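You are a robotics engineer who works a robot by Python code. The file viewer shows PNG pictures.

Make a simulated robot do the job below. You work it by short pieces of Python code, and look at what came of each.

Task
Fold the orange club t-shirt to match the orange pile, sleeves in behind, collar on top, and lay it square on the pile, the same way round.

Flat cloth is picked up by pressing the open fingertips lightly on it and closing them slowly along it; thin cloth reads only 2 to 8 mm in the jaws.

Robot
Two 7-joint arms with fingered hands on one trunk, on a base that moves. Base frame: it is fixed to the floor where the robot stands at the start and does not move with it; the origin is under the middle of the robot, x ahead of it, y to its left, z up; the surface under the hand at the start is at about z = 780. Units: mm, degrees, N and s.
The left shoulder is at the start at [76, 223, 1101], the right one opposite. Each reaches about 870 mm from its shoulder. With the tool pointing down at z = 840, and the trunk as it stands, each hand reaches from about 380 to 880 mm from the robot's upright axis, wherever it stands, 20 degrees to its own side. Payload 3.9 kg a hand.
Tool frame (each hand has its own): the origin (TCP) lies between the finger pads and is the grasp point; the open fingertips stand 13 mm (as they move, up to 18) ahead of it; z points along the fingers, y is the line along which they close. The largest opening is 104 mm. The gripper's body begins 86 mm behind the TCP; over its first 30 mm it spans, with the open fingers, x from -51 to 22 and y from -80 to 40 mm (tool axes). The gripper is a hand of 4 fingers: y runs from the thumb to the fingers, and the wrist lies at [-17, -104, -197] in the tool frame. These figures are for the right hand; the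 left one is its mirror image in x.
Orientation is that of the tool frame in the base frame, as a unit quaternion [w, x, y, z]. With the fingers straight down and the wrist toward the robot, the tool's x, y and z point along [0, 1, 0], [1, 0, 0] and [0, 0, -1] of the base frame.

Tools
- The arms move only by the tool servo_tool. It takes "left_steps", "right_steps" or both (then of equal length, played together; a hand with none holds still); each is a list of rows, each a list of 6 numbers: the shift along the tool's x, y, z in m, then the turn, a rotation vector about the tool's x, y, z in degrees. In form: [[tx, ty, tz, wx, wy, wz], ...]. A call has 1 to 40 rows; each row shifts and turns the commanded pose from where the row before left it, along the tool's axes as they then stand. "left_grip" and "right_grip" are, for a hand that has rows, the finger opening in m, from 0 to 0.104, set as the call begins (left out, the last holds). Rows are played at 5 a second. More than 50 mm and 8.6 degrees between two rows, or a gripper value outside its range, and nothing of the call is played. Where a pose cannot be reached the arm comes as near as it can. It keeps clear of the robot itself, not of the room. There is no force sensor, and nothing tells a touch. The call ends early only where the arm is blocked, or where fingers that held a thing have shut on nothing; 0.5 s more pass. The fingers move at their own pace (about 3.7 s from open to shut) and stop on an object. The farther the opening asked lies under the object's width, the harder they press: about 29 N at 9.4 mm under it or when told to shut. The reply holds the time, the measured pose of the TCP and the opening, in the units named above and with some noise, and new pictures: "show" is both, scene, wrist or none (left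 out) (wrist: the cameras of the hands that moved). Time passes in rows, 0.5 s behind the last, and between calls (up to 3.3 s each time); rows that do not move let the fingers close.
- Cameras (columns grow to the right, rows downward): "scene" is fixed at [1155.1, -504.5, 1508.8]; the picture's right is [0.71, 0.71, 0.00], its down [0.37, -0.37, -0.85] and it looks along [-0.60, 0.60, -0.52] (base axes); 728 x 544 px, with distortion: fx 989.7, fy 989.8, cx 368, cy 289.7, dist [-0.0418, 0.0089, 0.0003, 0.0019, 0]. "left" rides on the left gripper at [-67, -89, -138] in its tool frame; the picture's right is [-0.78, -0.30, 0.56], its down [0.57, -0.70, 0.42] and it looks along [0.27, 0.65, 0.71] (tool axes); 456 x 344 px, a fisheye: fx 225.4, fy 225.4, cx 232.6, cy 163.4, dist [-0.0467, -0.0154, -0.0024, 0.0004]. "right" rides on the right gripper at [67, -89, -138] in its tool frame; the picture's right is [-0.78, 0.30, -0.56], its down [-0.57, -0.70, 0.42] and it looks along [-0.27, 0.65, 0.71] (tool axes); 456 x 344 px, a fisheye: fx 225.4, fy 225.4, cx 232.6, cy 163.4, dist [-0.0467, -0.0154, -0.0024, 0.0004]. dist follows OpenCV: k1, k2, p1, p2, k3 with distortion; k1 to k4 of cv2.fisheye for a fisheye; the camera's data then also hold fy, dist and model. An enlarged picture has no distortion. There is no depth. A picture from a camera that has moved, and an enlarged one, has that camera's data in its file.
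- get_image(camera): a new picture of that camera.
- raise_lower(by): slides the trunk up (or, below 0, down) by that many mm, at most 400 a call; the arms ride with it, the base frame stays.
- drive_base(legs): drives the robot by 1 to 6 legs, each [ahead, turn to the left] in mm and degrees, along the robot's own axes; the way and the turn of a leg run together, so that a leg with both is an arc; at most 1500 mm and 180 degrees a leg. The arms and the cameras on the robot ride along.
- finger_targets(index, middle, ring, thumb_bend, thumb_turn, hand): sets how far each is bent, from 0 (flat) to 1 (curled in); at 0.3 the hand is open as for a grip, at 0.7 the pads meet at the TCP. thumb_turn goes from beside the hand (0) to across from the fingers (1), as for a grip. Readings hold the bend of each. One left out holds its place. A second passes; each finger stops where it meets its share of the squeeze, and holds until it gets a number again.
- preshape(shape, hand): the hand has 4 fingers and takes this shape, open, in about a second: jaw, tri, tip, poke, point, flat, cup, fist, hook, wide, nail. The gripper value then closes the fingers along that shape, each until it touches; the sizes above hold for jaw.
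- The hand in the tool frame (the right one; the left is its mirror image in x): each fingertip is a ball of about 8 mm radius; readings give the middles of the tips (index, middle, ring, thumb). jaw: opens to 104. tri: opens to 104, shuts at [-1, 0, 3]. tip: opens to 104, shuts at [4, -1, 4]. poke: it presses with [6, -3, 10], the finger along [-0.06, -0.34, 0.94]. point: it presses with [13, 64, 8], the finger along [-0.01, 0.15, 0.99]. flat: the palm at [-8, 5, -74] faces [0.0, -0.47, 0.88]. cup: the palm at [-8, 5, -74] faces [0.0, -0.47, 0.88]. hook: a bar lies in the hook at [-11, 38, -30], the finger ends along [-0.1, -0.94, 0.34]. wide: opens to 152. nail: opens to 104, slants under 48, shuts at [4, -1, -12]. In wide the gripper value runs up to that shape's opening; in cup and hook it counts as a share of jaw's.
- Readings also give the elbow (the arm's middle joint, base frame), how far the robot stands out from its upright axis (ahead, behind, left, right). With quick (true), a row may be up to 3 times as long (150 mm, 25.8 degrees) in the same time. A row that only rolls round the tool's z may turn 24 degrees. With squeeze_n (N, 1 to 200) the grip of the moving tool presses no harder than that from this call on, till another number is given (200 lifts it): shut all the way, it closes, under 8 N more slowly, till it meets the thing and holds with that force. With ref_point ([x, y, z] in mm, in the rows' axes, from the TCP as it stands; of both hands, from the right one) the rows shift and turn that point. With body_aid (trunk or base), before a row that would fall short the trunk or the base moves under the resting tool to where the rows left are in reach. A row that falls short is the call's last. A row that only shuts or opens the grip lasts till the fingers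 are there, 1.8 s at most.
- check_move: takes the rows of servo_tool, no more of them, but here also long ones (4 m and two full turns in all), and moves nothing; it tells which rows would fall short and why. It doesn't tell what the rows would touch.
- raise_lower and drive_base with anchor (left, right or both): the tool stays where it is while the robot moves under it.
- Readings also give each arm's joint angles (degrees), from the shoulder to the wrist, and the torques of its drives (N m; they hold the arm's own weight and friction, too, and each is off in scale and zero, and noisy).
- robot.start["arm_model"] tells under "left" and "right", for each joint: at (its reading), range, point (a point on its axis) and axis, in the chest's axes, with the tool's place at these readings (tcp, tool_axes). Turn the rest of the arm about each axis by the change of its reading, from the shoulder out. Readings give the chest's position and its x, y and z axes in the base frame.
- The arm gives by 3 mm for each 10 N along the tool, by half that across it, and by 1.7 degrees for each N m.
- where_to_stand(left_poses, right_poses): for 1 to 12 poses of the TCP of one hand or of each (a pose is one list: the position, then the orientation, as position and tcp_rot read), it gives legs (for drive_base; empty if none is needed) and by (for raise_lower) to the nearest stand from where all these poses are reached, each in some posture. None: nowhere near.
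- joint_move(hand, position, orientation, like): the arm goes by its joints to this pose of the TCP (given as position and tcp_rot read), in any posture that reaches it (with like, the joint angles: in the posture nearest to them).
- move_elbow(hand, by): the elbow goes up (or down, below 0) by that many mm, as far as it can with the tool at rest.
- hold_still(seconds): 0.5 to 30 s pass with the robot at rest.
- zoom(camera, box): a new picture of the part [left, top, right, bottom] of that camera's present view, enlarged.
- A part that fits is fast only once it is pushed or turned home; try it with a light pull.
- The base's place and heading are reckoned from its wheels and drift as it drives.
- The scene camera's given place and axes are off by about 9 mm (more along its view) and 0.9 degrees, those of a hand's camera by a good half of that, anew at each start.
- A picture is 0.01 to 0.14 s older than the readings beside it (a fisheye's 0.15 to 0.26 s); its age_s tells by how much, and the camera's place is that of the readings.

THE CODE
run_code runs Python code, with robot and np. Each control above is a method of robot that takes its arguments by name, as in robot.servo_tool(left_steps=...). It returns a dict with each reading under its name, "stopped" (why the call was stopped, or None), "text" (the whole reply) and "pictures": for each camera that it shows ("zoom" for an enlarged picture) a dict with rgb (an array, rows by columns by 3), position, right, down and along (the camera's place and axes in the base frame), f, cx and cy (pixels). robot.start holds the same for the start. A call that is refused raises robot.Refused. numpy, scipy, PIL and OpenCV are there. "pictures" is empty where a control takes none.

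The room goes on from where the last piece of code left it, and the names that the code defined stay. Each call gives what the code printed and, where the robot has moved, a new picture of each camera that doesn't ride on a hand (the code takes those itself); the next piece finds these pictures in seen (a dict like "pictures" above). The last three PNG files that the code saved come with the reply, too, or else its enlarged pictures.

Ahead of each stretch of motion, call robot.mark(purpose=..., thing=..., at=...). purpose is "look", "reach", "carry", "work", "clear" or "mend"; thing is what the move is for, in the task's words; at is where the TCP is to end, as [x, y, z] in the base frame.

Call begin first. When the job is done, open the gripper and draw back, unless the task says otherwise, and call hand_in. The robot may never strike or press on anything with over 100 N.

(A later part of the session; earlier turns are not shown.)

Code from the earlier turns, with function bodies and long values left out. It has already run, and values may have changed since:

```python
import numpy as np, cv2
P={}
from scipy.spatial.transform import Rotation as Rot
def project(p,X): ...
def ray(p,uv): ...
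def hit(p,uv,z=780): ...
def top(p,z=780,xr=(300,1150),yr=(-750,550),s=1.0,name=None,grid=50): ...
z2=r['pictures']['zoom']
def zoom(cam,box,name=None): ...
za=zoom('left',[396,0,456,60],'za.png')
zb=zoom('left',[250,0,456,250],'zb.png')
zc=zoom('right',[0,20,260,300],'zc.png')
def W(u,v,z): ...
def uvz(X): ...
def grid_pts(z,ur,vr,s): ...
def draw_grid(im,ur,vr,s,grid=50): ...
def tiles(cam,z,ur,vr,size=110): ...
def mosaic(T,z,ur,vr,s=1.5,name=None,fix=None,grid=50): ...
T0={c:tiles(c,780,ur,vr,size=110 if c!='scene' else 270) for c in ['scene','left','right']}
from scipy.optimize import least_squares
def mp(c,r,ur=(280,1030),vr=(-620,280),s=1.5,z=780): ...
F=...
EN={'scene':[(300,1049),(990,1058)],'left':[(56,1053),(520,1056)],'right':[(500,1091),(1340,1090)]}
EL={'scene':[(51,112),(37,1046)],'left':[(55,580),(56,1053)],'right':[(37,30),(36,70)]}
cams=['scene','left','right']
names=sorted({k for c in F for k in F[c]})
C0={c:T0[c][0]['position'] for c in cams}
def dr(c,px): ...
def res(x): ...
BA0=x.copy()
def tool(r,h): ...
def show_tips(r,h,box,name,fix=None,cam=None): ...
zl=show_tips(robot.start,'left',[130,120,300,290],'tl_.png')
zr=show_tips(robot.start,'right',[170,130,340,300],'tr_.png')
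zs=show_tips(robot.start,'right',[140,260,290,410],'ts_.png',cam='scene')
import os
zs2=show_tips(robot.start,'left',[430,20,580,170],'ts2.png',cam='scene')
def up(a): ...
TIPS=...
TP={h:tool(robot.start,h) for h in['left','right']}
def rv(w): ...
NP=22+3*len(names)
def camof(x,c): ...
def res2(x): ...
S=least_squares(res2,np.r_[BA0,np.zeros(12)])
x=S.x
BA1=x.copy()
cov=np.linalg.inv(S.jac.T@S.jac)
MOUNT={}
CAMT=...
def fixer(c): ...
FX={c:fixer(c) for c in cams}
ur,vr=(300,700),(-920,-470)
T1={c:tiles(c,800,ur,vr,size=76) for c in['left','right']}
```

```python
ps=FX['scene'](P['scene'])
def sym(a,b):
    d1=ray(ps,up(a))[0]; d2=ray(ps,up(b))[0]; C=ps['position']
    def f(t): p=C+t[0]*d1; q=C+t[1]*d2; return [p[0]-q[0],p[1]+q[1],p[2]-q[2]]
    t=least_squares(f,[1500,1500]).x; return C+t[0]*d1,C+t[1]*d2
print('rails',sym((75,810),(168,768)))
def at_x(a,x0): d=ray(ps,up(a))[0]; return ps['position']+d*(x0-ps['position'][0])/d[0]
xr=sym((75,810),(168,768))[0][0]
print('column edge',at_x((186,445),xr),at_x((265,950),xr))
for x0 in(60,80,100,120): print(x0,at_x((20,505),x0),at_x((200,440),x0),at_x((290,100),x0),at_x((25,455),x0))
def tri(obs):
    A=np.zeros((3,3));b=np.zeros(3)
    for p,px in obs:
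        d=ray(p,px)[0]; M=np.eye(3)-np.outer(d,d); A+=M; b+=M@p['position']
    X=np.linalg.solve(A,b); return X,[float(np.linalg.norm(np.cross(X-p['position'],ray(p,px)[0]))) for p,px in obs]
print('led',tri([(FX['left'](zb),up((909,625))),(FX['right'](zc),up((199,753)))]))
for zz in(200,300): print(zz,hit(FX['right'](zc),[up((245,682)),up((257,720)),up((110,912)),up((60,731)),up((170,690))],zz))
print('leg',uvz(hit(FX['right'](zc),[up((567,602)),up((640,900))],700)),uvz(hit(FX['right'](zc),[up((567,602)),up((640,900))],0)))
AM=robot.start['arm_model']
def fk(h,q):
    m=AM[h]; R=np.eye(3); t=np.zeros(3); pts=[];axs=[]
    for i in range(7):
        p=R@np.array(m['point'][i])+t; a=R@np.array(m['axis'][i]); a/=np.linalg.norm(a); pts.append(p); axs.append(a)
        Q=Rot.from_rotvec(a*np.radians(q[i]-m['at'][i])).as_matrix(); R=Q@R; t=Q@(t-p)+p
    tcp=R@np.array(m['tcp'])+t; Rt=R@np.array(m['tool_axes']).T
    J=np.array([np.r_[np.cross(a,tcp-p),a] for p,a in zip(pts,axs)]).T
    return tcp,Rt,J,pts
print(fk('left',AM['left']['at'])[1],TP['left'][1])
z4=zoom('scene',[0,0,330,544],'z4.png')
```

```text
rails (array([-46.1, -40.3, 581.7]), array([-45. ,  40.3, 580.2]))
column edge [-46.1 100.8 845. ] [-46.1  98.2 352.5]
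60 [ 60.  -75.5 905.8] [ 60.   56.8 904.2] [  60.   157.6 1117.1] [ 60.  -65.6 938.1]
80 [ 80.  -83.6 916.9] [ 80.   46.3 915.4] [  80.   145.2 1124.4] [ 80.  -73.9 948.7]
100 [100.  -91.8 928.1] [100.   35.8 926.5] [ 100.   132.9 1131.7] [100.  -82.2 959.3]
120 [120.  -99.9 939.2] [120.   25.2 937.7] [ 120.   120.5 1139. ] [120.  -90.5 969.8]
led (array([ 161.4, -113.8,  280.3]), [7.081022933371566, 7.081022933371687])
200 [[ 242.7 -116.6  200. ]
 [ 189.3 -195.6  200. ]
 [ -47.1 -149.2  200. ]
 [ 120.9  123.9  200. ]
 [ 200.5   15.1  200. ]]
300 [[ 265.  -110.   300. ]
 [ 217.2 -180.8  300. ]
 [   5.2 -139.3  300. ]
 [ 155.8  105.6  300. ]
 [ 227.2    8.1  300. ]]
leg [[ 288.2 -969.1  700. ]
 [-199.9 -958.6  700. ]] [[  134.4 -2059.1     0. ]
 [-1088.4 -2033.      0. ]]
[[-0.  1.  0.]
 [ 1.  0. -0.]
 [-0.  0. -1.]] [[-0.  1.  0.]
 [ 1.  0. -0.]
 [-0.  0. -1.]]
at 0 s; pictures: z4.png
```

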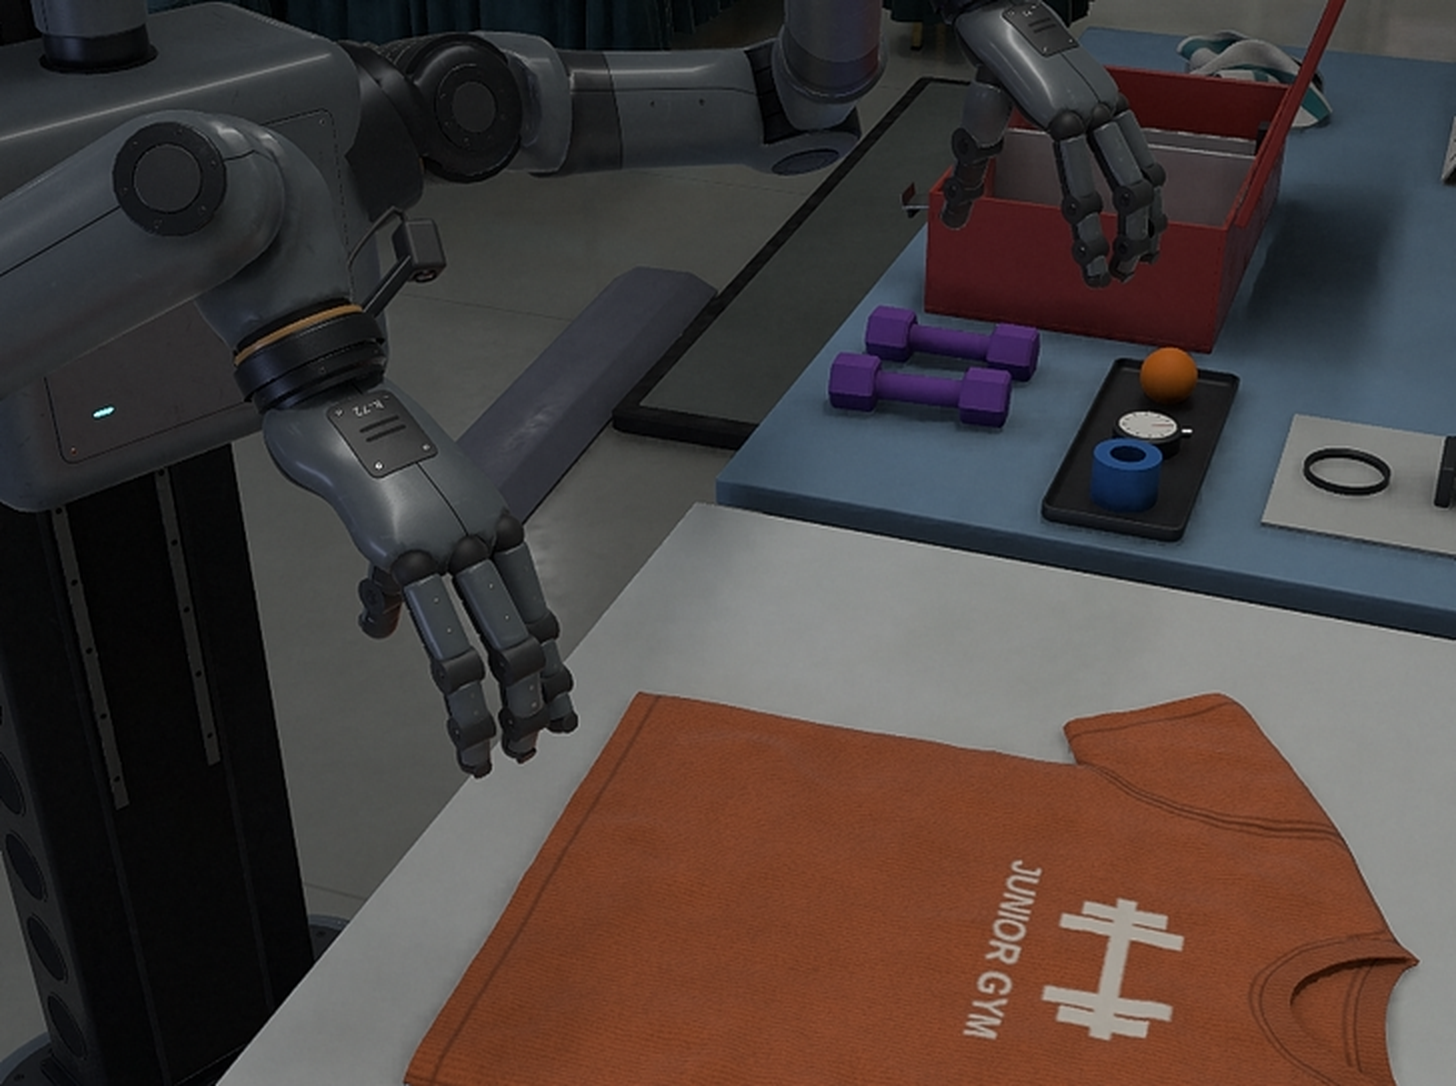

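```python
def Rz(a): a=np.radians(a); return np.array([[np.cos(a),-np.sin(a),0],[np.sin(a),np.cos(a),0],[0,0,1]])
RD=np.array([[0,1,0],[1,0,0],[0,0,-1.]]).T
def ori(yaw,tilt=0,roll=0):
    # yaw: direction of tool y in table axes; tilt>0: wrist lower toward the thumb side; roll: about tool y
    return Rz(yaw+25.5)@RD@rv([-tilt,0,0])@rv([0,roll,0])
print(ori(-25.5,30).round(2).tolist())
def ik(h,p,R,q0,it=60,bias=0.15):
    q=np.array(q0,float); rg=np.array(AM[h]['range']); mid=rg.mean(1); half=(rg[:,1]-rg[:,0])/2
    for k in range(it):
        t,Rt,J,_=fk(h,q); e=np.r_[(p-t)/300,Rot.from_matrix(R@Rt.T).as_rotvec()]; J=J.copy(); J[:3]/=300
        Ji=J.T@np.linalg.inv(J@J.T+1e-3*np.eye(6)); g=-((q-mid)/half)**5*(bias if k<it-8 else 0)
        dq=Ji@e+(np.eye(7)-Ji@J)@g; n=np.abs(dq).max()
        q=np.clip(q+np.degrees(dq*min(1,0.25/max(n,1e-9))),rg[:,0],rg[:,1])
    t,Rt,J,pts=fk(h,q)
    return q,np.linalg.norm(p-t)+3*np.degrees(Rot.from_matrix(R@Rt.T).magnitude()),np.minimum(q-rg[:,0],rg[:,1]-q).min()
def segd(a,b,c,d):
    s=np.linspace(0,1,9)[:,None]; A=a+(b-a)*s; B=c+(d-c)*s
    return np.linalg.norm(A[:,None]-B[None],axis=2).min()
def caps(h,q):
    t,R,J,p=fk(h,q); sx=1 if h=='right' else -1; cam=t+R@np.array([67*sx,-89,-138])
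    return [(p[1],p[3],55),(p[3],p[5],48),(p[5],t+R@np.array([-12*sx,-10,-90]),45),(t+R@np.array([-12*sx,5,-70]),t+R@np.array([-10*sx,0,-20]),42),(cam,cam,28)]
def clear(ql,qr):
    A=caps('left',ql);B=caps('right',qr)
    m=min(segd(a[0],a[1],b[0],b[1])-a[2]-b[2] for a in A for b in B)
    for c in A[1:]+B[1:]:
        s=c[0]+(c[1]-c[0])*np.linspace(0,1,7)[:,None]
        d=np.linalg.norm(np.maximum(np.maximum(np.array([-120,-130,-170])-s,s-np.array([120,130,70])),0),axis=1).min()-c[2]; m=min(m,d)
    return m
def evalp(stand,seq,q0=None,verbose=True):
    q=q0 or {h:AM[h]['at'] for h in AM}; q=dict(q); out=[]
    for it in seq:
        st=it.get('stand',stand); Rb=Rz(st[2]+25.5); c=W(st[0],st[1],st[3]); row=[]
        for h in['left','right']:
            p,R=it[h]; q[h],e,m=ik(h,Rb.T@(W(*p)-c),Rb.T@R,q[h]); row+=[round(e),round(m)]
        row.append(round(clear(q['left'],q['right']))); out.append(row)
        if verbose: print(it.get('n'),row,np.round(q['left']),np.round(q['right']))
    return out
def seq1(ax,cu,cv,yl=93.7):
    a=np.array([np.cos(np.radians(ax)),np.sin(np.radians(ax))]); n=np.array([-a[1],a[0]]); c=np.array([cu,cv]); yaw=ax+90
    def pair(o,z,t): return dict(left=((*(c+n*o-a*213),z),ori(yaw,t)),right=((*(c+n*o+a*213),z),ori(yaw,t)))
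    return [dict(n='pick',left=((407,-88,800),ori(yl)),right=((834,-60,800),ori(93.7))),dict(n='top',**pair(370,1170,15)),dict(n='mid',**pair(185,990,25)),dict(n='end',**pair(0,815,30))]
for st,ax,cu,cv in[((110,-280,45,1180),-45,440,-180),((110,-280,30,1180),-70,470,-200),((110,-280,20,1180),-85,480,-230),((130,-200,15,1180),-85,490,-200),((140,-66,0,1180),-85,490,-100)]:
    print(st,ax); evalp(st,seq1(ax,cu,cv))
```

```text
[[0.0, 0.87, 0.5], [1.0, 0.0, 0.0], [0.0, 0.5, -0.87]]
(110, -280, 45, 1180) -45
pick [0, 3, 367, 0, 97] [  72.   10.  -99.  112.   55. -112.  169.] [  58.   38.  -38.    3.  -72.   65. -172.]
top [0, 40, 0, 4, 236] [ 98.  56. -79. 104.  57. -71.  77.] [  69.   88.  -50.   80.  -92.   54. -168.]
mid [0, 3, 0, 12, 139] [ 54.  56. -77. 141.   0. -93.  96.] [  76.  126.  -92.  132. -144.   18. -109.]
end [0, 18, 198, 0, 26] [-12.  42. -76. 126. -70. -75.  92.] [ 103.  147. -147.  128. -131.  -19. -172.]
(110, -280, 30, 1180) -70
pick [30, 0, 429, 0, 87] [  62.   26.  -95.  122.   53. -115.  172.] [  70.   16.  -62.    2.  -55.   63. -172.]
top [0, 55, 0, 19, 236] [ 94.  46. -74.  82.  60. -60.  56.] [  85.   90.  -69.   81.  -98.   54. -153.]
mid [0, 14, 0, 6, 205] [ 55.  64. -72. 130.   7. -66.  87.] [  58.  120.  -69.  138. -151.   39.  -89.]
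end [0, 15, 429, 0, 68] [  2.  61. -71. 129. -54. -60.  99.] [  25.  104.  -90.  144. -164.   96.  -55.]
(110, -280, 20, 1180) -85
pick [63, 0, 392, 0, 122] [  54.   36.  -91.  129.   50. -115.  172.] [  73.   15.  -89.   17.  -38.   58. -172.]
top [0, 58, 0, 29, 236] [ 93.  41. -70.  73.  63. -57.  45.] [  99.   92.  -86.   86. -100.   55. -143.]
mid [0, 19, 0, 2, 208] [ 52.  65. -68. 125.  10. -56.  81.] [  61.  116.  -70.  142. -151.   51.  -86.]
end [0, 17, 133, 0, 18] [  1.  67. -62. 127. -52. -46. 102.] [  93.    0. -147.  138. -147.  112.   25.]
(130, -200, 15, 1180) -85
pick [149, 0, 401, 0, 80] [  47.   25.  -89.  129.   50. -115.  172.] [  72.   14.  -79.   16.  -49.   64. -172.]
top [0, 52, 0, 23, 236] [ 89.  47. -67.  84.  57. -63.  53.] [  93.   90.  -80.   84.  -98.   53. -149.]
mid [0, 13, 0, 4, 203] [ 48.  66. -66. 131.   6. -65.  84.] [  61.  118.  -72.  140. -151.   42.  -89.]
end [0, 14, 228, 0, 70] [ -2.  64. -67. 130. -56. -57. 101.] [  83.   63. -147.  144. -164.  111.  -29.]
(140, -66, 0, 1180) -85
pick [290, 0, 438, 0, -15] [  23.    1.  -77.  118.   25. -115.  172.] [  74.    3.  -97.    2.  -30.   71. -172.]
top [0, 38, 0, 16, 236] [ 70.  63. -47. 102.  49. -77.  57.] [  95.   69.  -78.   72.  -95.   51. -156.]
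mid [0, 1, 0, 14, 171] [ 18.  73. -42. 143.   0. -74.  83.] [  59.   98.  -63.  130. -146.   42. -103.]
end [0, 11, 329, 0, 46] [-21.  64. -59. 133. -65. -66. 107.] [   6.   96.  -58.  144. -164.   71.  -68.]
at 0 s; pictures: none, as the robot has not moved
```

```python
zr_=FX['right'](zc)
for zz in (0,100,400,750): print(zz,uvz(hit(zr_,[up((585,853)),up((543,905)),up((660,905)),up((567,602)),up((645,900))],zz)).tolist())
zq=zoom('right',[230,230,456,344],'zq.png')
zq2=zoom('right',[300,290,420,344],'zq2.png')
zl_=FX['left'](za); print('beige',[uvz(hit(zl_,[up((60,443)),up((900,0))],zz)).round().tolist() for zz in(750,800,850,900)])
QR=[17.7,76.9,18.6,126.8,76.7,-96.8,36.6]
for sg in ([1,1,1,1,1,1,1],[1,1,-1,1,1,-1,1]):
    print(fk('right',np.array(QR)*sg)[:2])
q0={'left':AM['left']['at'],'right':[65,62,-34,110,64,-94,51]}
print(fk('right',q0['right'])[:2])
for st,h2,ax,cu,cv in[((140,-400,50,1150),10,-80,520,-220),((120,-380,45,1150),10,-85,500,-220),((120,-420,50,1150),15,-85,500,-230)]:
    s=seq1(ax,cu,cv)
    for it in s[1:]: it['stand']=(st[0],st[1],h2,st[3])
    print(st,ax); evalp(st,s,q0)
```

```text
0 [[-811.5985287813528, -1688.5586852035158, 0.0], [-795.6330366013913, -1371.5723346189536, 0.0], [-1176.8269048993764, -2195.833768580355, 0.0], [134.4251638908745, -2059.138738797093, 0.0], [-1107.749484737379, -2075.244762073034, 0.0]]
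100 [[-708.4329906225164, -1564.6423104865303, 100.0], [-693.8377921502404, -1274.8624122137503, 100.0], [-1042.314375365547, -2028.3787514600097, 100.0], [156.39493941501317, -1903.4160464352037, 100.0], [-979.1657642326849, -1918.1397144350226, 100.0]]
400 [[-398.93637614600704, -1192.893186335574, 400.0], [-388.45205879678804, -984.7326449981412, 400.0], [-638.7767867640592, -1526.0137000989728, 400.0], [222.30426598742898, -1436.247969349536, 400.0], [-593.4146027186025, -1446.824571520988, 400.0]]
750 [[-37.85699259007954, -759.1858748261249, 750.0], [-32.16870321776029, -646.2479165799306, 750.0], [-167.98293339565683, -939.9211401777632, 750.0], [299.1984803219141, -891.2185460829238, 750.0], [-143.37158095217282, -896.9569047879472, 750.0]]
beige [[[1184.0, -1381.0, 750.0], [606.0, -1373.0, 750.0]], [[1110.0, -1226.0, 800.0], [593.0, -1220.0, 800.0]], [[1037.0, -1071.0, 850.0], [580.0, -1066.0, 850.0]], [[963.0, -917.0, 900.0], [567.0, -912.0, 900.0]]]
(array([ 490.2, -357.4,  -11. ]), array([[ 0.,  1.,  0.],
       [ 1., -0.,  0.],
       [ 0.,  0., -1.]]))
(array([ 398. , -309.4,  191.1]), array([[-1. , -0.2, -0.1],
       [ 0.1, -0.9,  0.5],
       [-0.2,  0.5,  0.9]]))
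(array([ 615.3, -191.1,  -13.1]), array([[-0.,  1.,  0.],
       [ 1.,  0.,  0.],
       [ 0.,  0., -1.]]))
(140, -400, 50, 1150) -80
pick [0, 3, 0, 57, 156] [  67.   29.  -93.  121.   44. -112.  151.] [ 47.  47. -37.  60.  84. -58. -38.]
top [0, 60, 0, 41, 236] [ 88.  68. -69.  75.  74. -55.  33.] [ 84.  40. -52.  74.  47. -74.  49.]
mid [0, 17, 0, 16, 212] [ 44. 105. -65. 127.  11. -32.  96.] [ 46.  58. -56. 128.   9. -78.  79.]
end [0, 15, 0, 13, 46] [  4. 105. -69. 129. -61. -51. 147.] [ -3.  50. -63. 131. -51. -69.  88.]
(120, -380, 45, 1150) -85
pick [0, 5, 0, 44, 160] [  71.   29.  -95.  121.   50. -110.  158.] [ 55.  38. -38.  46.  85. -60. -47.]
top [0, 61, 0, 37, 236] [ 91.  63. -72.  73.  76. -54.  31.] [ 81.  49. -52.  84.  47. -78.  54.]
mid [0, 18, 0, 10, 199] [ 47.  99. -66. 126.  14. -32.  89.] [ 42.  63. -55. 134.   8. -82.  83.]
end [0, 17, 0, 11, 30] [  0. 103. -61. 127. -62. -45. 145.] [ -9.  50. -62. 133. -55. -72.  90.]
(120, -420, 50, 1150) -85
pick [0, 4, 0, 41, 174] [  64.   28.  -89.  116.   40. -111.  145.] [ 55.  39. -36.  43.  84. -60. -47.]
top [0, 58, 0, 35, 236] [ 91.  52. -65.  60.  76. -55.  21.] [ 79.  53. -52.  87.  47. -80.  57.]
mid [0, 24, 0, 9, 196] [ 44.  90. -58. 120.  22. -32.  76.] [ 42.  65. -55. 135.   8. -86.  86.]
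end [0, 24, 0, 12, 22] [-31.  77. -17. 120. -60. -20. 124.] [-12.  45. -61. 132. -58. -75.  88.]
at 0 s; pictures: zq.png, zq2.png
```

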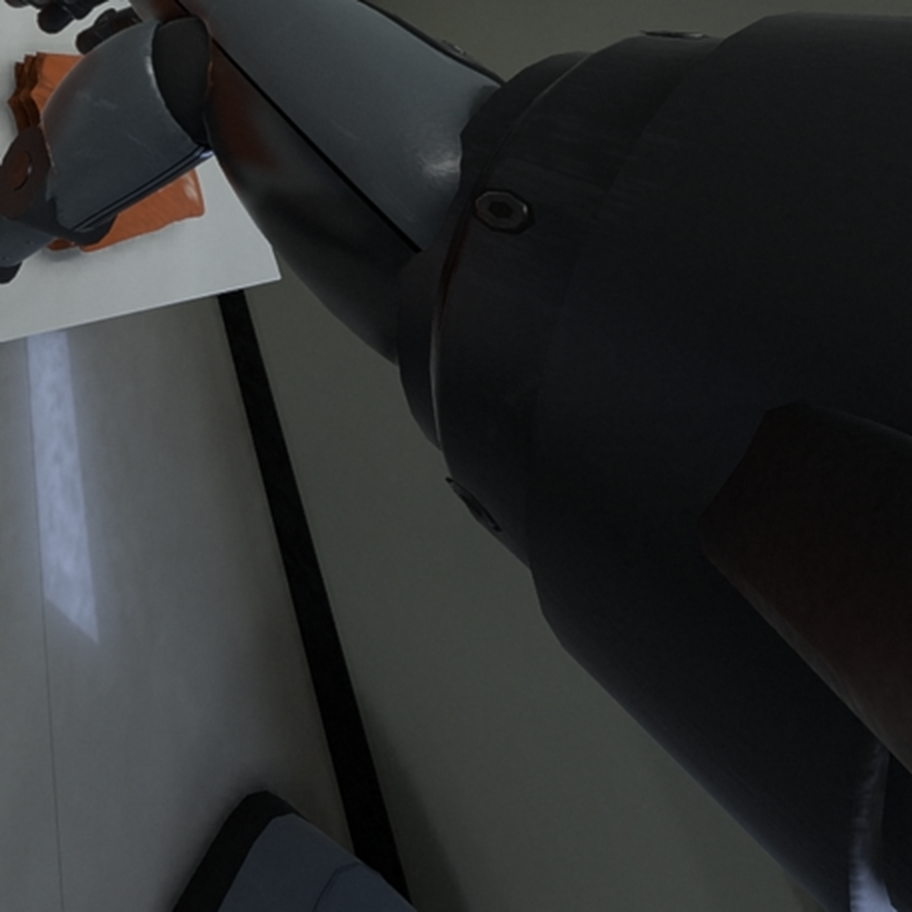

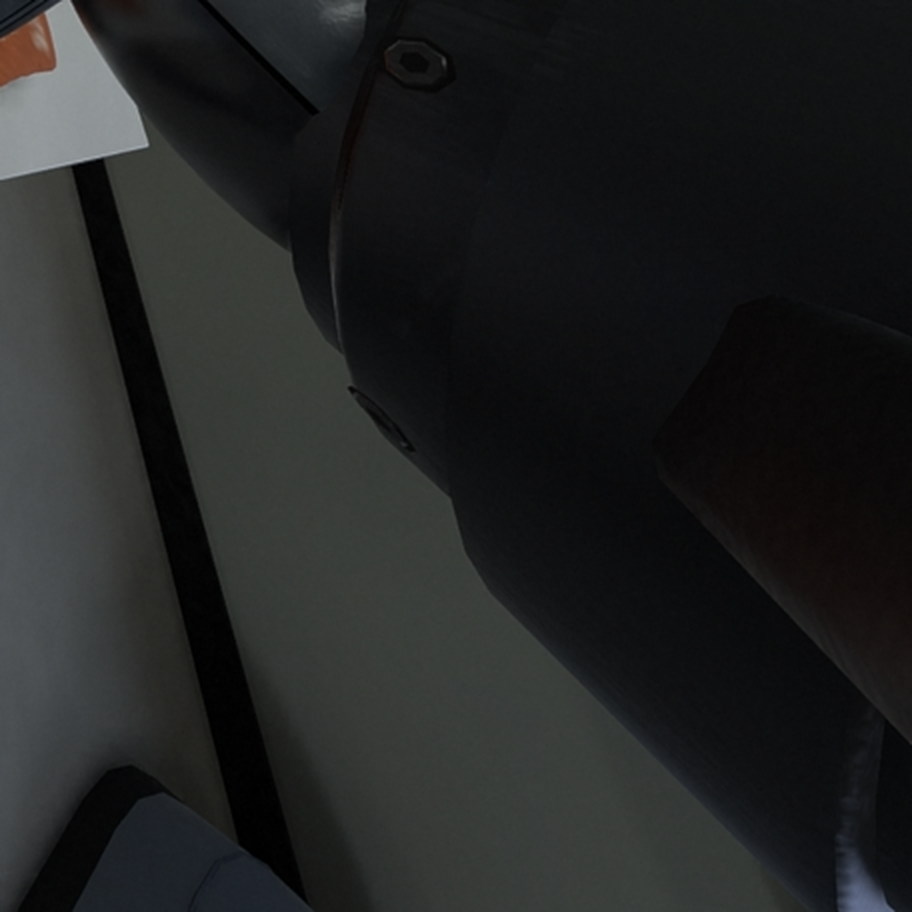

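```python
for st,h2,ax,cu,cv in[((130,-410,50,1200),10,-82,510,-225),((140,-410,50,1250),10,-82,510,-225),((140,-410,50,1230),5,-85,510,-225)]:
    s=seq1(ax,cu,cv)
    for it in s[1:]: it['stand']=(st[0],st[1],h2,st[3])
    print(st,ax); evalp(st,s,q0)
def simlegs(s,legs):
    u,v,h=s; out=[]
    for d,t in legs:
        a=np.radians(t); c=d if abs(t)<1e-6 else d*2*np.sin(a/2)/a
        u+=c*np.cos(np.radians(h+t/2)); v+=c*np.sin(np.radians(h+t/2)); h+=t; out.append((u,v,h))
    return out
def f(x): return np.array(simlegs((0,0,-25.3),[[x[0],x[1]],[x[2],0],[0,50+25.3-x[1]]])[-1][:2])-[135,-410]
s=least_squares(lambda y:f([120,y[0],y[1]]),[-50,300]).x; print(s,simlegs((0,0,-25.3),[[120,s[0]],[s[1],0]]))
```

```text
(130, -410, 50, 1200) -82
pick [0, 0, 0, 39, 100] [  24.   13.  -69.  103.   -7. -115.  112.] [ 52.  37. -36.  41.  85. -56. -50.]
top [0, 49, 0, 40, 236] [ 65.  53. -33.  74.  52. -66.  24.] [ 76.  40. -49.  80.  39. -75.  52.]
mid [0, 22, 0, 19, 196] [  2.  69. -15. 122.  19. -43.  55.] [ 35.  51. -55. 125.  -2. -78.  77.]
end [0, 24, 0, 23, 65] [-42.  35.  -7. 120. -32.  -9.  60.] [ -7.  45. -63. 121. -58. -66.  93.]
(140, -410, 50, 1250) -82
pick [0, 11, 1, 19, 81] [  11.    7.  -62.   95.  -24. -104.  103.] [ 57.  28. -36.  21.  89. -52. -63.]
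top [0, 48, 1120, 0, 194] [ 55.  47. -22.  78.  43. -67.  22.] [ 116.    8.   84.   24.   92. -115. -165.]
mid [0, 24, 572, 0, 74] [ -4.  50. -11. 120.  15. -44.  39.] [ 170.  -23.  147.  144.   -4.  -52. -105.]
end [0, 25, 943, 0, 78] [-41.  24.  -8. 114. -19.  -4.  38.] [ 170.  -23.  147.  144.   19.  -93. -124.]
(140, -410, 50, 1230) -85
pick [0, 7, 0, 35, 83] [  13.    8.  -63.   98.  -21. -108.  103.] [ 51.  34. -37.  37.  85. -53. -53.]
top [0, 46, 0, 39, 236] [ 53.  54. -20.  81.  47. -69.  21.] [ 73.  35. -49.  82.  34. -76.  55.]
mid [0, 21, 0, 23, 172] [-10.  54.  -3. 123.  20. -44.  38.] [ 32.  42. -57. 121. -10. -78.  75.]
end [0, 20, 0, 30, 74] [-46.  27.  -4. 119. -11.  -4.  35.] [ -7.  38. -67. 114. -63. -64.  95.]
[-53.4 325.1] [(np.float64(71.24202017544988), np.float64(-91.17152428122064), np.float64(-78.69140070389292)), (np.float64(135.00000000000003), np.float64(-410.0), np.float64(-78.69140070389292))]
at 0 s; pictures: none, as the robot has not moved
```

```python
def rep(r,extra=True):
    global LAST; LAST=r
    print('t',r.get('clock'),'stopped',r['stopped'])
    for h in['left','right']:
        p,R=tool(r,h); y=uvz(R[:,1]); zt=uvz(R[:,2])
        print(h,uvz(p),'yaw %.1f'%np.degrees(np.arctan2(y[1],y[0])),'z',np.round(zt,2).tolist(),'open',r[h+'_opening'],'q',np.round(r[h+'_joint angles']).tolist())
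    b=r['robot x, y, heading']; print('base',uvz([b[0],b[1],0])[:2],b[2]-25.5,'chest z',r['chest position'][2])
robot.mark(purpose='reach',thing='orange club t-shirt',at=W(407,-88,800).round().tolist())
r=robot.drive_base(legs=[[120,-53.4],[325,0]]); rep(r); print(r['text'][:300])
ur,vr=(300,700),(-920,-470)
T2=tiles('left',835,ur,vr,size=100); R2=r
mosaic(T2,835,ur,vr,2.5,'p2.png',FX['left']);
```

```text
t 5.1 stopped None
left [ 587.8 -809.9 1089.1] yaw -77.7 z [-0.0, -0.01, -1.0] open 103.6 q [18.0, 77.0, 18.0, 127.0, 77.0, -97.0, 37.0]
right [ 132.9 -958.3 1027.9] yaw -77.4 z [-0.0, 0.0, -1.0] open 103.6 q [65.0, 62.0, -34.0, 110.0, -116.0, 94.0, -129.0]
base [ 138.4 -407.6] -78.0 chest z 1100.0
clock: 5.1
left_position: [879.2, -478.0, 1089.1]
left_tcp_rot: [0.004, 0.946, 0.324, -0.001]
left_opening: 103.6
left_shape: jaw
left_bend: [0.3, 0.3, 0.3, 0.3, 0.98]
left_fingertips: [[-12.0, 58.8, 3.0], [11.2, 60.3, 3.9], [35.5, 60.1, 0.3], [-0.2, -59.6, 0.9]]
left_joint angles: [17.8, 76.9, 18.5
at 5 s; pictures: scene, p2.png
```

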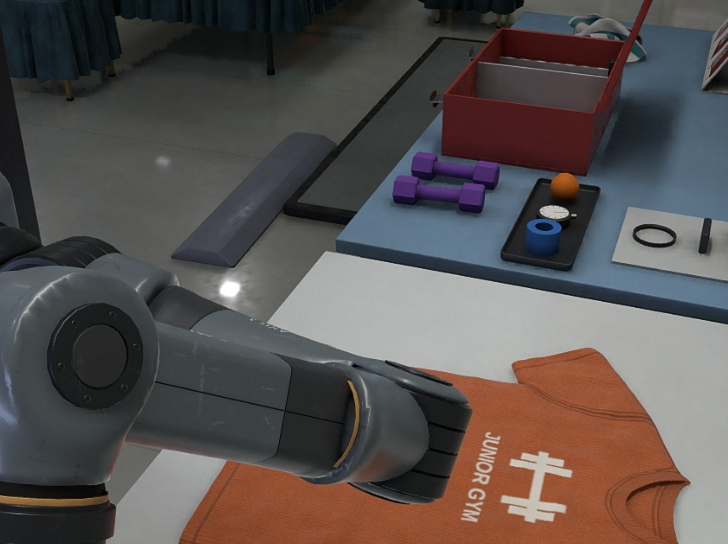

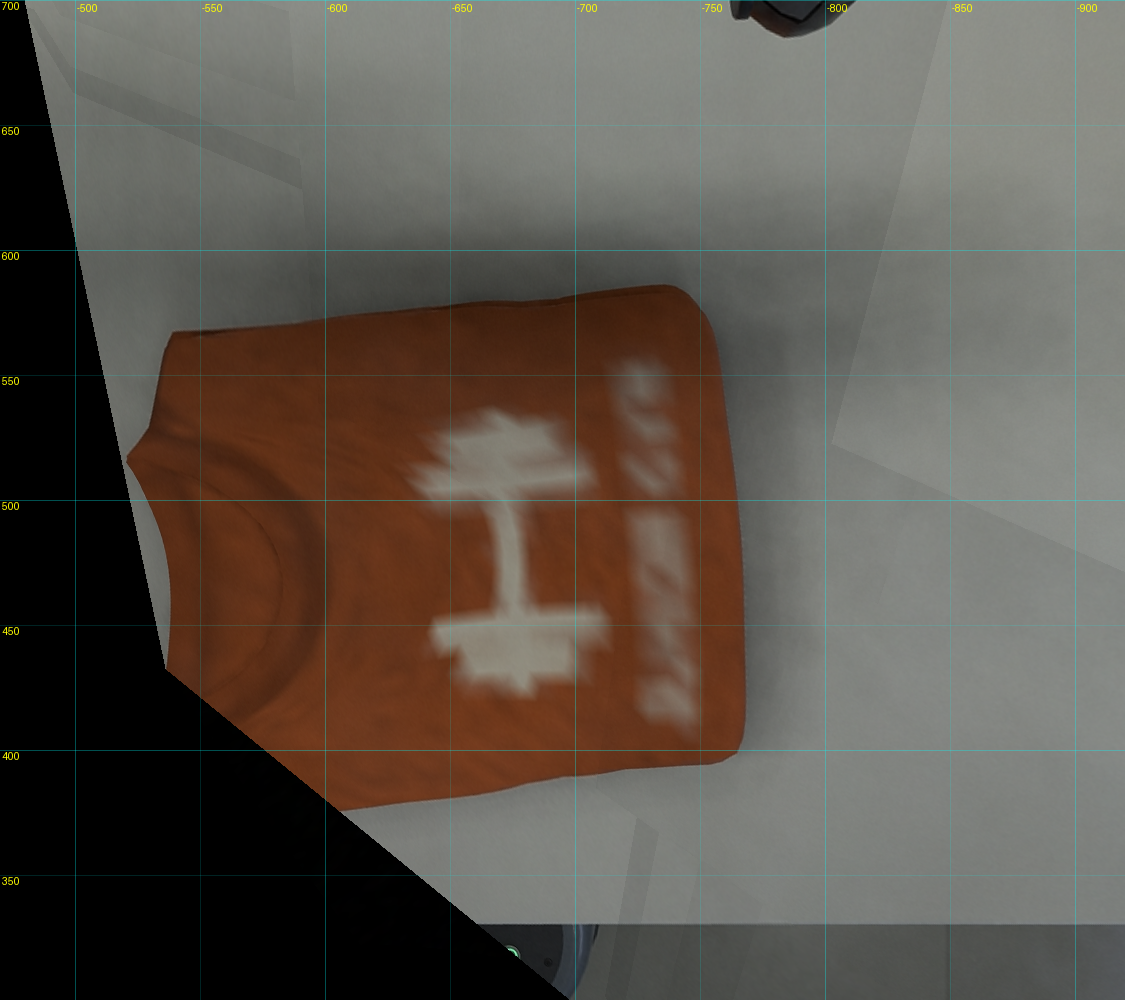

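```python
robot.mark(purpose='reach',thing='orange club t-shirt',at=W(407,-88,800).round().tolist())
r=robot.drive_base(legs=[[0,130]]); rep(r)
r=robot.raise_lower(by=100); rep(r)
ur,vr=(280,1030),(-620,280)
T3={c:tiles(c,792,ur,vr,size=110) for c in['left','right']}; R3=r
for c in T3: mosaic(T3[c],792,ur,vr,1.5,'m_'+c+'.png',FX[c])
```

```text
t 11.0 stopped None
left [ 156.2  200.8 1088.9] yaw 52.2 z [0.01, 0.0, -1.0] open 103.6 q [18.0, 77.0, 18.0, 127.0, 77.0, -97.0, 37.0]
right [ 562.1  -52.5 1026.9] yaw 52.6 z [0.0, -0.0, -1.0] open 103.6 q [65.0, 62.0, -35.0, 110.0, -116.0, 94.0, -129.0]
base [ 135.1 -406. ] 51.900000000000006 chest z 1100.0
t 12.8 stopped None
left [ 156.   200.8 1187.7] yaw 52.2 z [0.01, 0.0, -1.0] open 103.6 q [17.0, 76.0, 18.0, 127.0, 76.0, -97.0, 36.0]
right [ 562.   -52.  1126.4] yaw 52.6 z [0.0, -0.0, -1.0] open 103.6 q [65.0, 62.0, -35.0, 110.0, -117.0, 94.0, -129.0]
base [ 135.1 -406. ] 51.900000000000006 chest z 1201.7
at 13 s; pictures: scene, m_left.png, m_right.png
```

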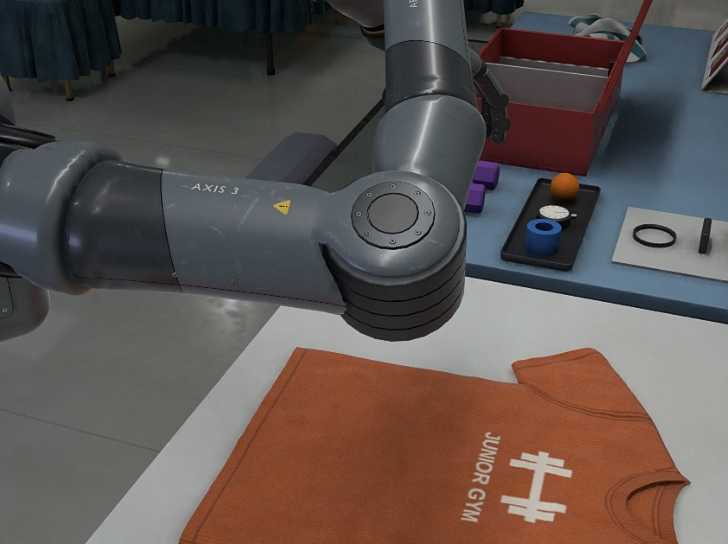

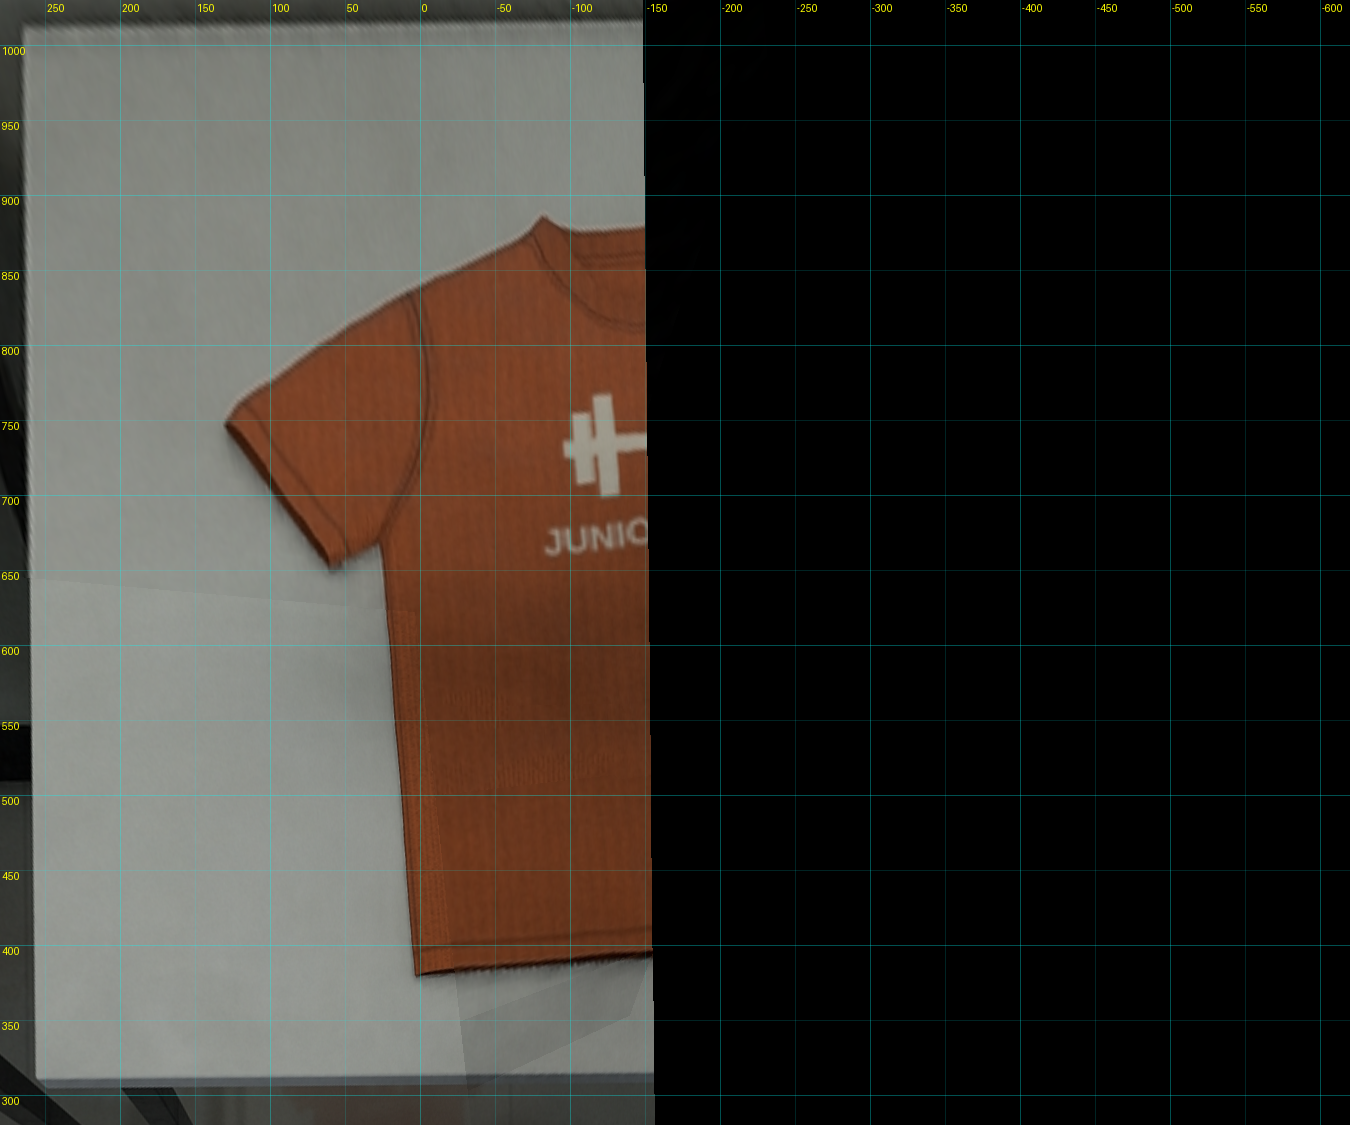

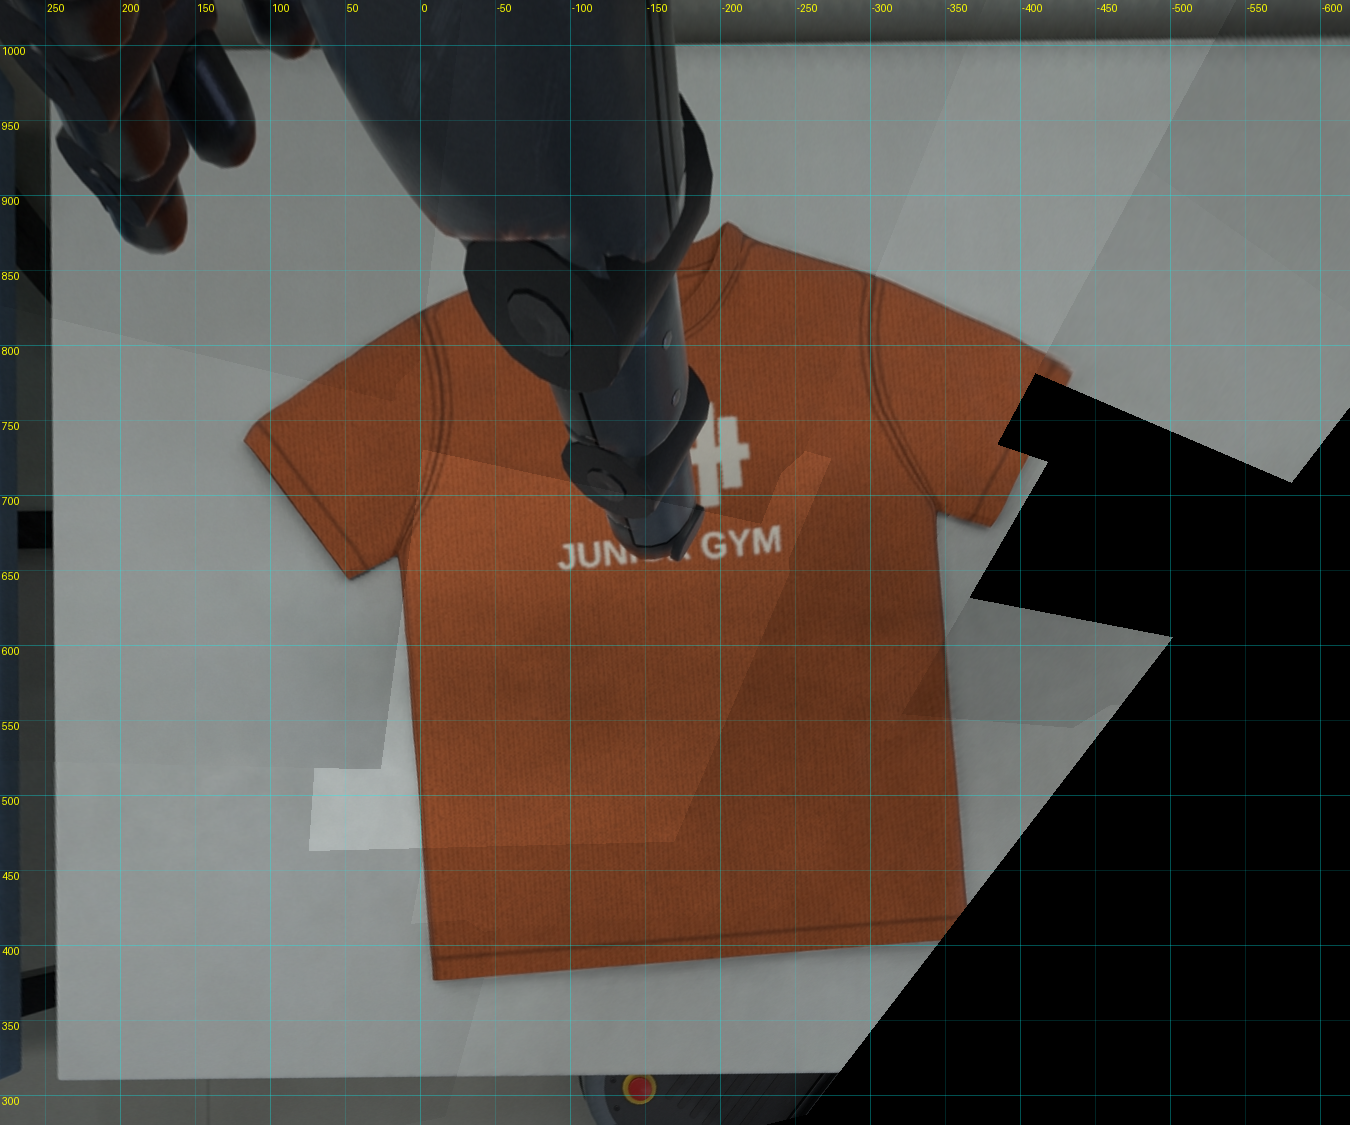

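```python
from scipy.spatial.transform import Slerp
from scipy.interpolate import PchipInterpolator
CMD={h:tool(LAST,h) for h in['left','right']}
def quat(R): q=Rot.from_matrix(R).as_quat(); return [float(q[3]),float(q[0]),float(q[1]),float(q[2])]
def rows_of(start,poses):
    p,R=start; rows=[]
    for p2,R2 in poses:
        rows.append([float(a) for a in np.r_[R.T@(p2-p)/1000,np.degrees(Rot.from_matrix(R.T@R2).as_rotvec())]]); p,R=p2,R2
    return rows
def path(start,wps,n,ease=True,ts=None):
    # wps: list of (uvz, R); smooth path in n rows
    Ps=np.array([start[0]]+[W(*w[0]) for w in wps]); Rs=Rot.from_matrix([start[1]]+[w[1] for w in wps])
    if ts is None:
        d=np.array([max(np.linalg.norm(Ps[i+1]-Ps[i]),5.5*np.degrees((Rs[i].inv()*Rs[i+1]).magnitude()),1e-3) for i in range(len(wps))]); ts=np.r_[0,np.cumsum(d)]/d.sum()
    s=np.arange(1,n+1)/n
    if ease: s=0.5*s+0.5*(s*s*(3-2*s))
    s=np.clip(s,0,1); pp=PchipInterpolator(ts,Ps)(s); rr=Slerp(ts,Rs)(np.clip(s,ts[0],ts[-1])).as_matrix()
    return list(zip(pp,rr))
def play(L=None,Rr=None,lg=None,rg=None,check=False,quiet=False,**kw):
    a={}
    for h,ps_,g in(('left',L,lg),('right',Rr,rg)):
        if ps_ is not None:
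            a[h+'_steps']=rows_of(CMD[h],ps_)
            if g is not None and not check: a[h+'_grip']=g/1000
    if check:
        r=robot.check_move(**a); print(r['text'][:1200]); return r
    r=robot.servo_tool(**a,**kw)
    for h,ps_ in(('left',L),('right',Rr)):
        if ps_ is not None:
            CMD[h]=ps_[-1]; p,R=tool(r,h)
            if r['stopped']: CMD[h]=(p,R)
            if not quiet: print(h,'err',uvz(p-ps_[-1][0]),'deg %.1f'%np.degrees(Rot.from_matrix(R@ps_[-1][1].T).magnitude()))
    global LAST; LAST=r
    if not quiet: rep(r)
    elif r['stopped']: print(r['stopped'])
    return r
Lp=path(CMD['left'],[((405,-82,880),ori(94))],16)
play(L=Lp,check=True)
Rp=path(CMD['right'],[((832,-55,880),ori(94))],16)
play(Rr=Rp,check=True);
```

```text
left hand would fall short: row 10, 11, 12, 13, 14, 15, 16 (row 10: joint 1, 2 at its end (1 is at the shoulder); short by 12.0 mm and 1.0 degrees; another posture of the arm reaches the last pose; with body_aid the robot looks for a place from which the rows are in reach)
left fingertips at the last pose, as now bent (base frame): [[382.0, 157.0, 878.0], [362.0, 147.0, 877.0], [341.0, 135.0, 881.0], [430.0, 48.0, 880.0]]
right hand would fall short: row 9, 10, 11, 12, 13, 14, 15, 16 (row 9: joint 7 at its end (1 is at the shoulder); short by 26.0 mm and 3.0 degrees; another posture of the arm reaches the last pose; with body_aid the robot looks for a place from which the rows are in reach)
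right fingertips at the last pose, as now bent (base frame): [[735.0, 353.0, 878.0], [755.0, 365.0, 877.0], [775.0, 377.0, 881.0], [804.0, 256.0, 880.0]]
at 13 s; pictures: scene
```

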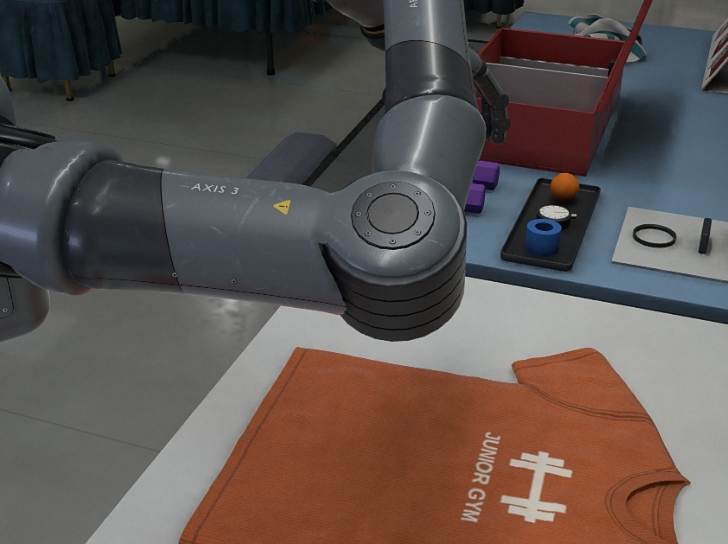

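```python
def chest(r=None):
    r=r or LAST; return np.array(r['chest position'],float),np.array(r['chest axes'],float).T
def sols(h,p,R,ch=None,n=60,seed=0):
    c,Rb=ch or chest(); rng=np.random.default_rng(seed); rg=np.array(AM[h]['range']); out=[]
    for k in range(n):
        q0_=np.array([40,45,-55,100,30,-80,70.])+rng.normal(size=7)*[40,25,40,10,40,10,40]
        q,e,m=ik(h,Rb.T@(W(*p)-c),Rb.T@R,np.clip(q0_,rg[:,0],rg[:,1]),it=25,bias=0)
        if e<1: out.append((q,m,fk(h,q)[3][3]))
    out.sort(key=lambda a:a[0][0]); return out
for p,y in(((405,-82,880),94),((405,-82,800),94),((405,-82,800),84)):
    print(p,y)
    o=sols('left',p,ori(y))
    for q,m,el in o[::max(1,len(o)//9)]: print(np.round(q),round(m),np.round(el))
print('right')
o=sols('right',(832,-55,880),ori(94))
for q,m,el in o[::max(1,len(o)//7)]: print(np.round(q),round(m),np.round(el))
```

```text
(405, -82, 880) 94
[  -5.  -20.  -48.  101.  -56. -103.   70.] 3 [  70.  102. -264.]
[  -2.  -17.  -49.  102.  -52. -106.   73.] 6 [  82.  115. -270.]
[   5.  -10.  -52.  103.  -43. -113.   78.] 2 [ 113.  147. -277.]
[   7.   -9.  -53.  104.  -40. -114.   80.] 1 [ 122.  155. -278.]
[   8.   -8.  -53.  104.  -40. -115.   81.] 0 [ 124.  157. -278.]
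[   8.   -8.  -53.  104.  -39. -115.   81.] 0 [ 127.  160. -278.]
[  66.   28.  -88.  121.   43. -115.  146.] 0 [353. 278. -94.]
[  67.   28.  -88.  121.   44. -115.  147.] 0 [355. 278. -89.]
[  68.   28.  -89.  121.   45. -114.  148.] 1 [357. 277. -83.]
[  69.   29.  -90.  121.   46. -113.  149.] 2 [360. 276. -76.]
[  72.   29.  -92.  122.   48. -111.  150.] 4 [364. 274. -65.]
[  74.   29.  -93.  122.   51. -109.  151.] 6 [367. 271. -53.]
[  75.   29.  -93.  122.   51. -109.  152.] 6 [368. 271. -52.]
[  80.   29.  -96.  122.   55. -106.  154.] 9 [374. 265. -27.]
[  80.   29.  -97.  122.   55. -105.  155.] 10 [374. 264. -25.]
[  81.   29.  -98.  122.   56. -104.  155.] 11 [375. 262. -19.]
[ 124.   15. -123.  123.   83.  -66.  168.] 4 [334. 135. 161.]
(405, -82, 800) 94
[-15. -23. -44.  92. -62. -88.  75.] 0 [  33.   90. -256.]
[   7.   -1.  -57.   97.  -33. -107.   92.] 8 [ 120.  190. -285.]
[  14.    4.  -62.   99.  -23. -111.   99.] 4 [ 154.  216. -279.]
[  20.    9.  -66.  101.  -14. -113.  106.] 2 [ 183.  236. -269.]
[  24.   12.  -69.  103.   -8. -114.  111.] 1 [ 205.  248. -259.]
[  35.   18.  -78.  106.    7. -115.  123.] 0 [ 254.  268. -226.]
[  41.   21.  -82.  108.   15. -114.  130.] 1 [ 278.  274. -205.]
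[  48.   23.  -87.  109.   23. -112.  136.] 3 [ 304.  277. -177.]
[  59.   25.  -94.  111.   33. -108.  145.] 7 [ 335.  272. -134.]
[  73.   24. -104.  113.   45. -100.  155.] 15 [364. 253. -74.]
(405, -82, 800) 84
[-19. -23. -44.  96. -62. -80.  64.] 0 [  16.   89. -253.]
[   8.    4.  -59.  102.  -28. -103.   87.] 12 [ 128.  219. -285.]
[  13.    8.  -63.  103.  -23. -105.   92.] 10 [ 151.  236. -280.]
[  19.   13.  -67.  105.  -15. -108.   98.] 7 [ 180.  254. -269.]
[  24.   16.  -70.  106.   -9. -109.  104.] 6 [ 202.  266. -257.]
[  33.   21.  -78.  109.    3. -110.  114.] 5 [ 246.  284. -228.]
[  39.   23.  -82.  110.    9. -109.  120.] 6 [ 268.  290. -209.]
[  47.   26.  -88.  112.   17. -108.  127.] 7 [ 298.  293. -178.]
[  56.   27.  -94.  114.   26. -105.  135.] 10 [ 327.  289. -140.]
[  71.   27. -104.  116.   38.  -98.  146.] 17 [360. 271. -78.]
right
[ 42.  32.  -4.  60.  56. -75. -42.] 40 [ 295. -345. -152.]
[ 43.  42. -20.  62.  71. -68. -38.] 47 [ 288. -379. -129.]
[ 46.  47. -30.  62.  80. -63. -36.] 52 [ 287. -395. -109.]
[ 47.  49. -34.  63.  83. -61. -36.] 54 [ 287. -400. -102.]
[ 51.  53. -44.  63.  91. -56. -35.] 59 [ 289. -410.  -80.]
[ 55.  57. -54.  63.  99. -52. -36.] 61 [ 292. -415.  -60.]
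[ 68.  60. -79.  62. 119. -43. -41.] 45 [ 305. -412.  -12.]
[  87.   55. -137.   53.   15.   38.   91.] 10 [ 328. -384.   32.]
at 13 s; pictures: none, as the robot has not moved
```

```python
c,Rb=chest()
def jsim(h,q1):
    qa=np.array(LAST[h+'_joint angles'])
    for s in np.linspace(0,1,9):
        t,R,J,p=fk(h,qa+(np.array(q1)-qa)*s); print(h,round(s,2),uvz(c+Rb@t).round(),'wrist',uvz(c+Rb@p[5]).round(),'elbow',uvz(c+Rb@p[3]).round())
jsim('right',[51,53,-44,63,91,-56,-35]); jsim('left',[80,29,-97,122,55,-105,155])
```

```text
right 0.0 [ 561.  -52. 1126.] wrist [ 511. -145. 1323.] elbow [ 651. -434. 1203.]
right 0.12 [ 467.  -16. 1159.] wrist [ 540. -139. 1331.] elbow [ 650. -432. 1193.]
right 0.25 [ 435.   18. 1256.] wrist [ 582. -131. 1335.] elbow [ 649. -431. 1183.]
right 0.38 [ 505.   56. 1359.] wrist [ 636. -122. 1328.] elbow [ 648. -429. 1173.]
right 0.5 [ 658.   86. 1392.] wrist [ 695. -116. 1305.] elbow [ 646. -428. 1163.]
right 0.62 [ 824.   89. 1319.] wrist [ 754. -116. 1265.] elbow [ 644. -427. 1153.]
right 0.75 [ 924.   58. 1162.] wrist [ 802. -122. 1209.] elbow [ 641. -427. 1142.]
right 0.88 [919.   6. 993.] wrist [ 836. -135. 1145.] elbow [ 639. -427. 1132.]
right 1.0 [828. -48. 883.] wrist [ 853. -153. 1079.] elbow [ 636. -427. 1122.]
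left 0.0 [ 156.  201. 1188.] wrist [  77.  128. 1383.] elbow [-171.   17. 1159.]
left 0.12 [ 212.  182. 1138.] wrist [ 129.  139. 1341.] elbow [-139.   35. 1137.]
left 0.25 [ 272.  149. 1095.] wrist [ 192.  129. 1303.] elbow [-100.   51. 1122.]
left 0.38 [ 329.  104. 1057.] wrist [ 258.  100. 1269.] elbow [ -57.   63. 1115.]
left 0.5 [ 375.   50. 1021.] wrist [ 318.   51. 1237.] elbow [ -12.   72. 1115.]
left 0.62 [405.  -4. 984.] wrist [ 366.  -11. 1204.] elbow [  34.   75. 1122.]
left 0.75 [419. -50. 947.] wrist [ 395.  -79. 1167.] elbow [  79.   72. 1135.]
left 0.88 [417. -79. 910.] wrist [ 405. -141. 1124.] elbow [ 121.   64. 1153.]
left 1.0 [405. -84. 877.] wrist [ 396. -188. 1074.] elbow [ 159.   51. 1176.]
at 13 s; pictures: none, as the robot has not moved
```

```python
def jm(h,p,R,like):
    r=robot.joint_move(hand=h,position=[float(a) for a in W(*p)],orientation=quat(R),like=[float(a) for a in like]); CMD[h]=(W(*p),R); rep(r); return r
qq,e,m=ik('right',Rb.T@(W(730,-55,980)-c),Rb.T@ori(85),[51,53,-44,63,91,-56,-35]); print(qq.round(),e,m)
robot.mark(purpose='reach',thing='orange club t-shirt',at=W(832,-55,800).round().tolist())
try:
    r=jm('right',(730,-55,980),ori(85),qq)
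except robot.Refused as ex: print('refused',ex)
```

```text
[ 47.  70. -45. 102.  77. -56.   6.] 5.006862099188466e-13 42.325081442417584
refused it found no way there; nothing moved
at 13 s; pictures: scene
```

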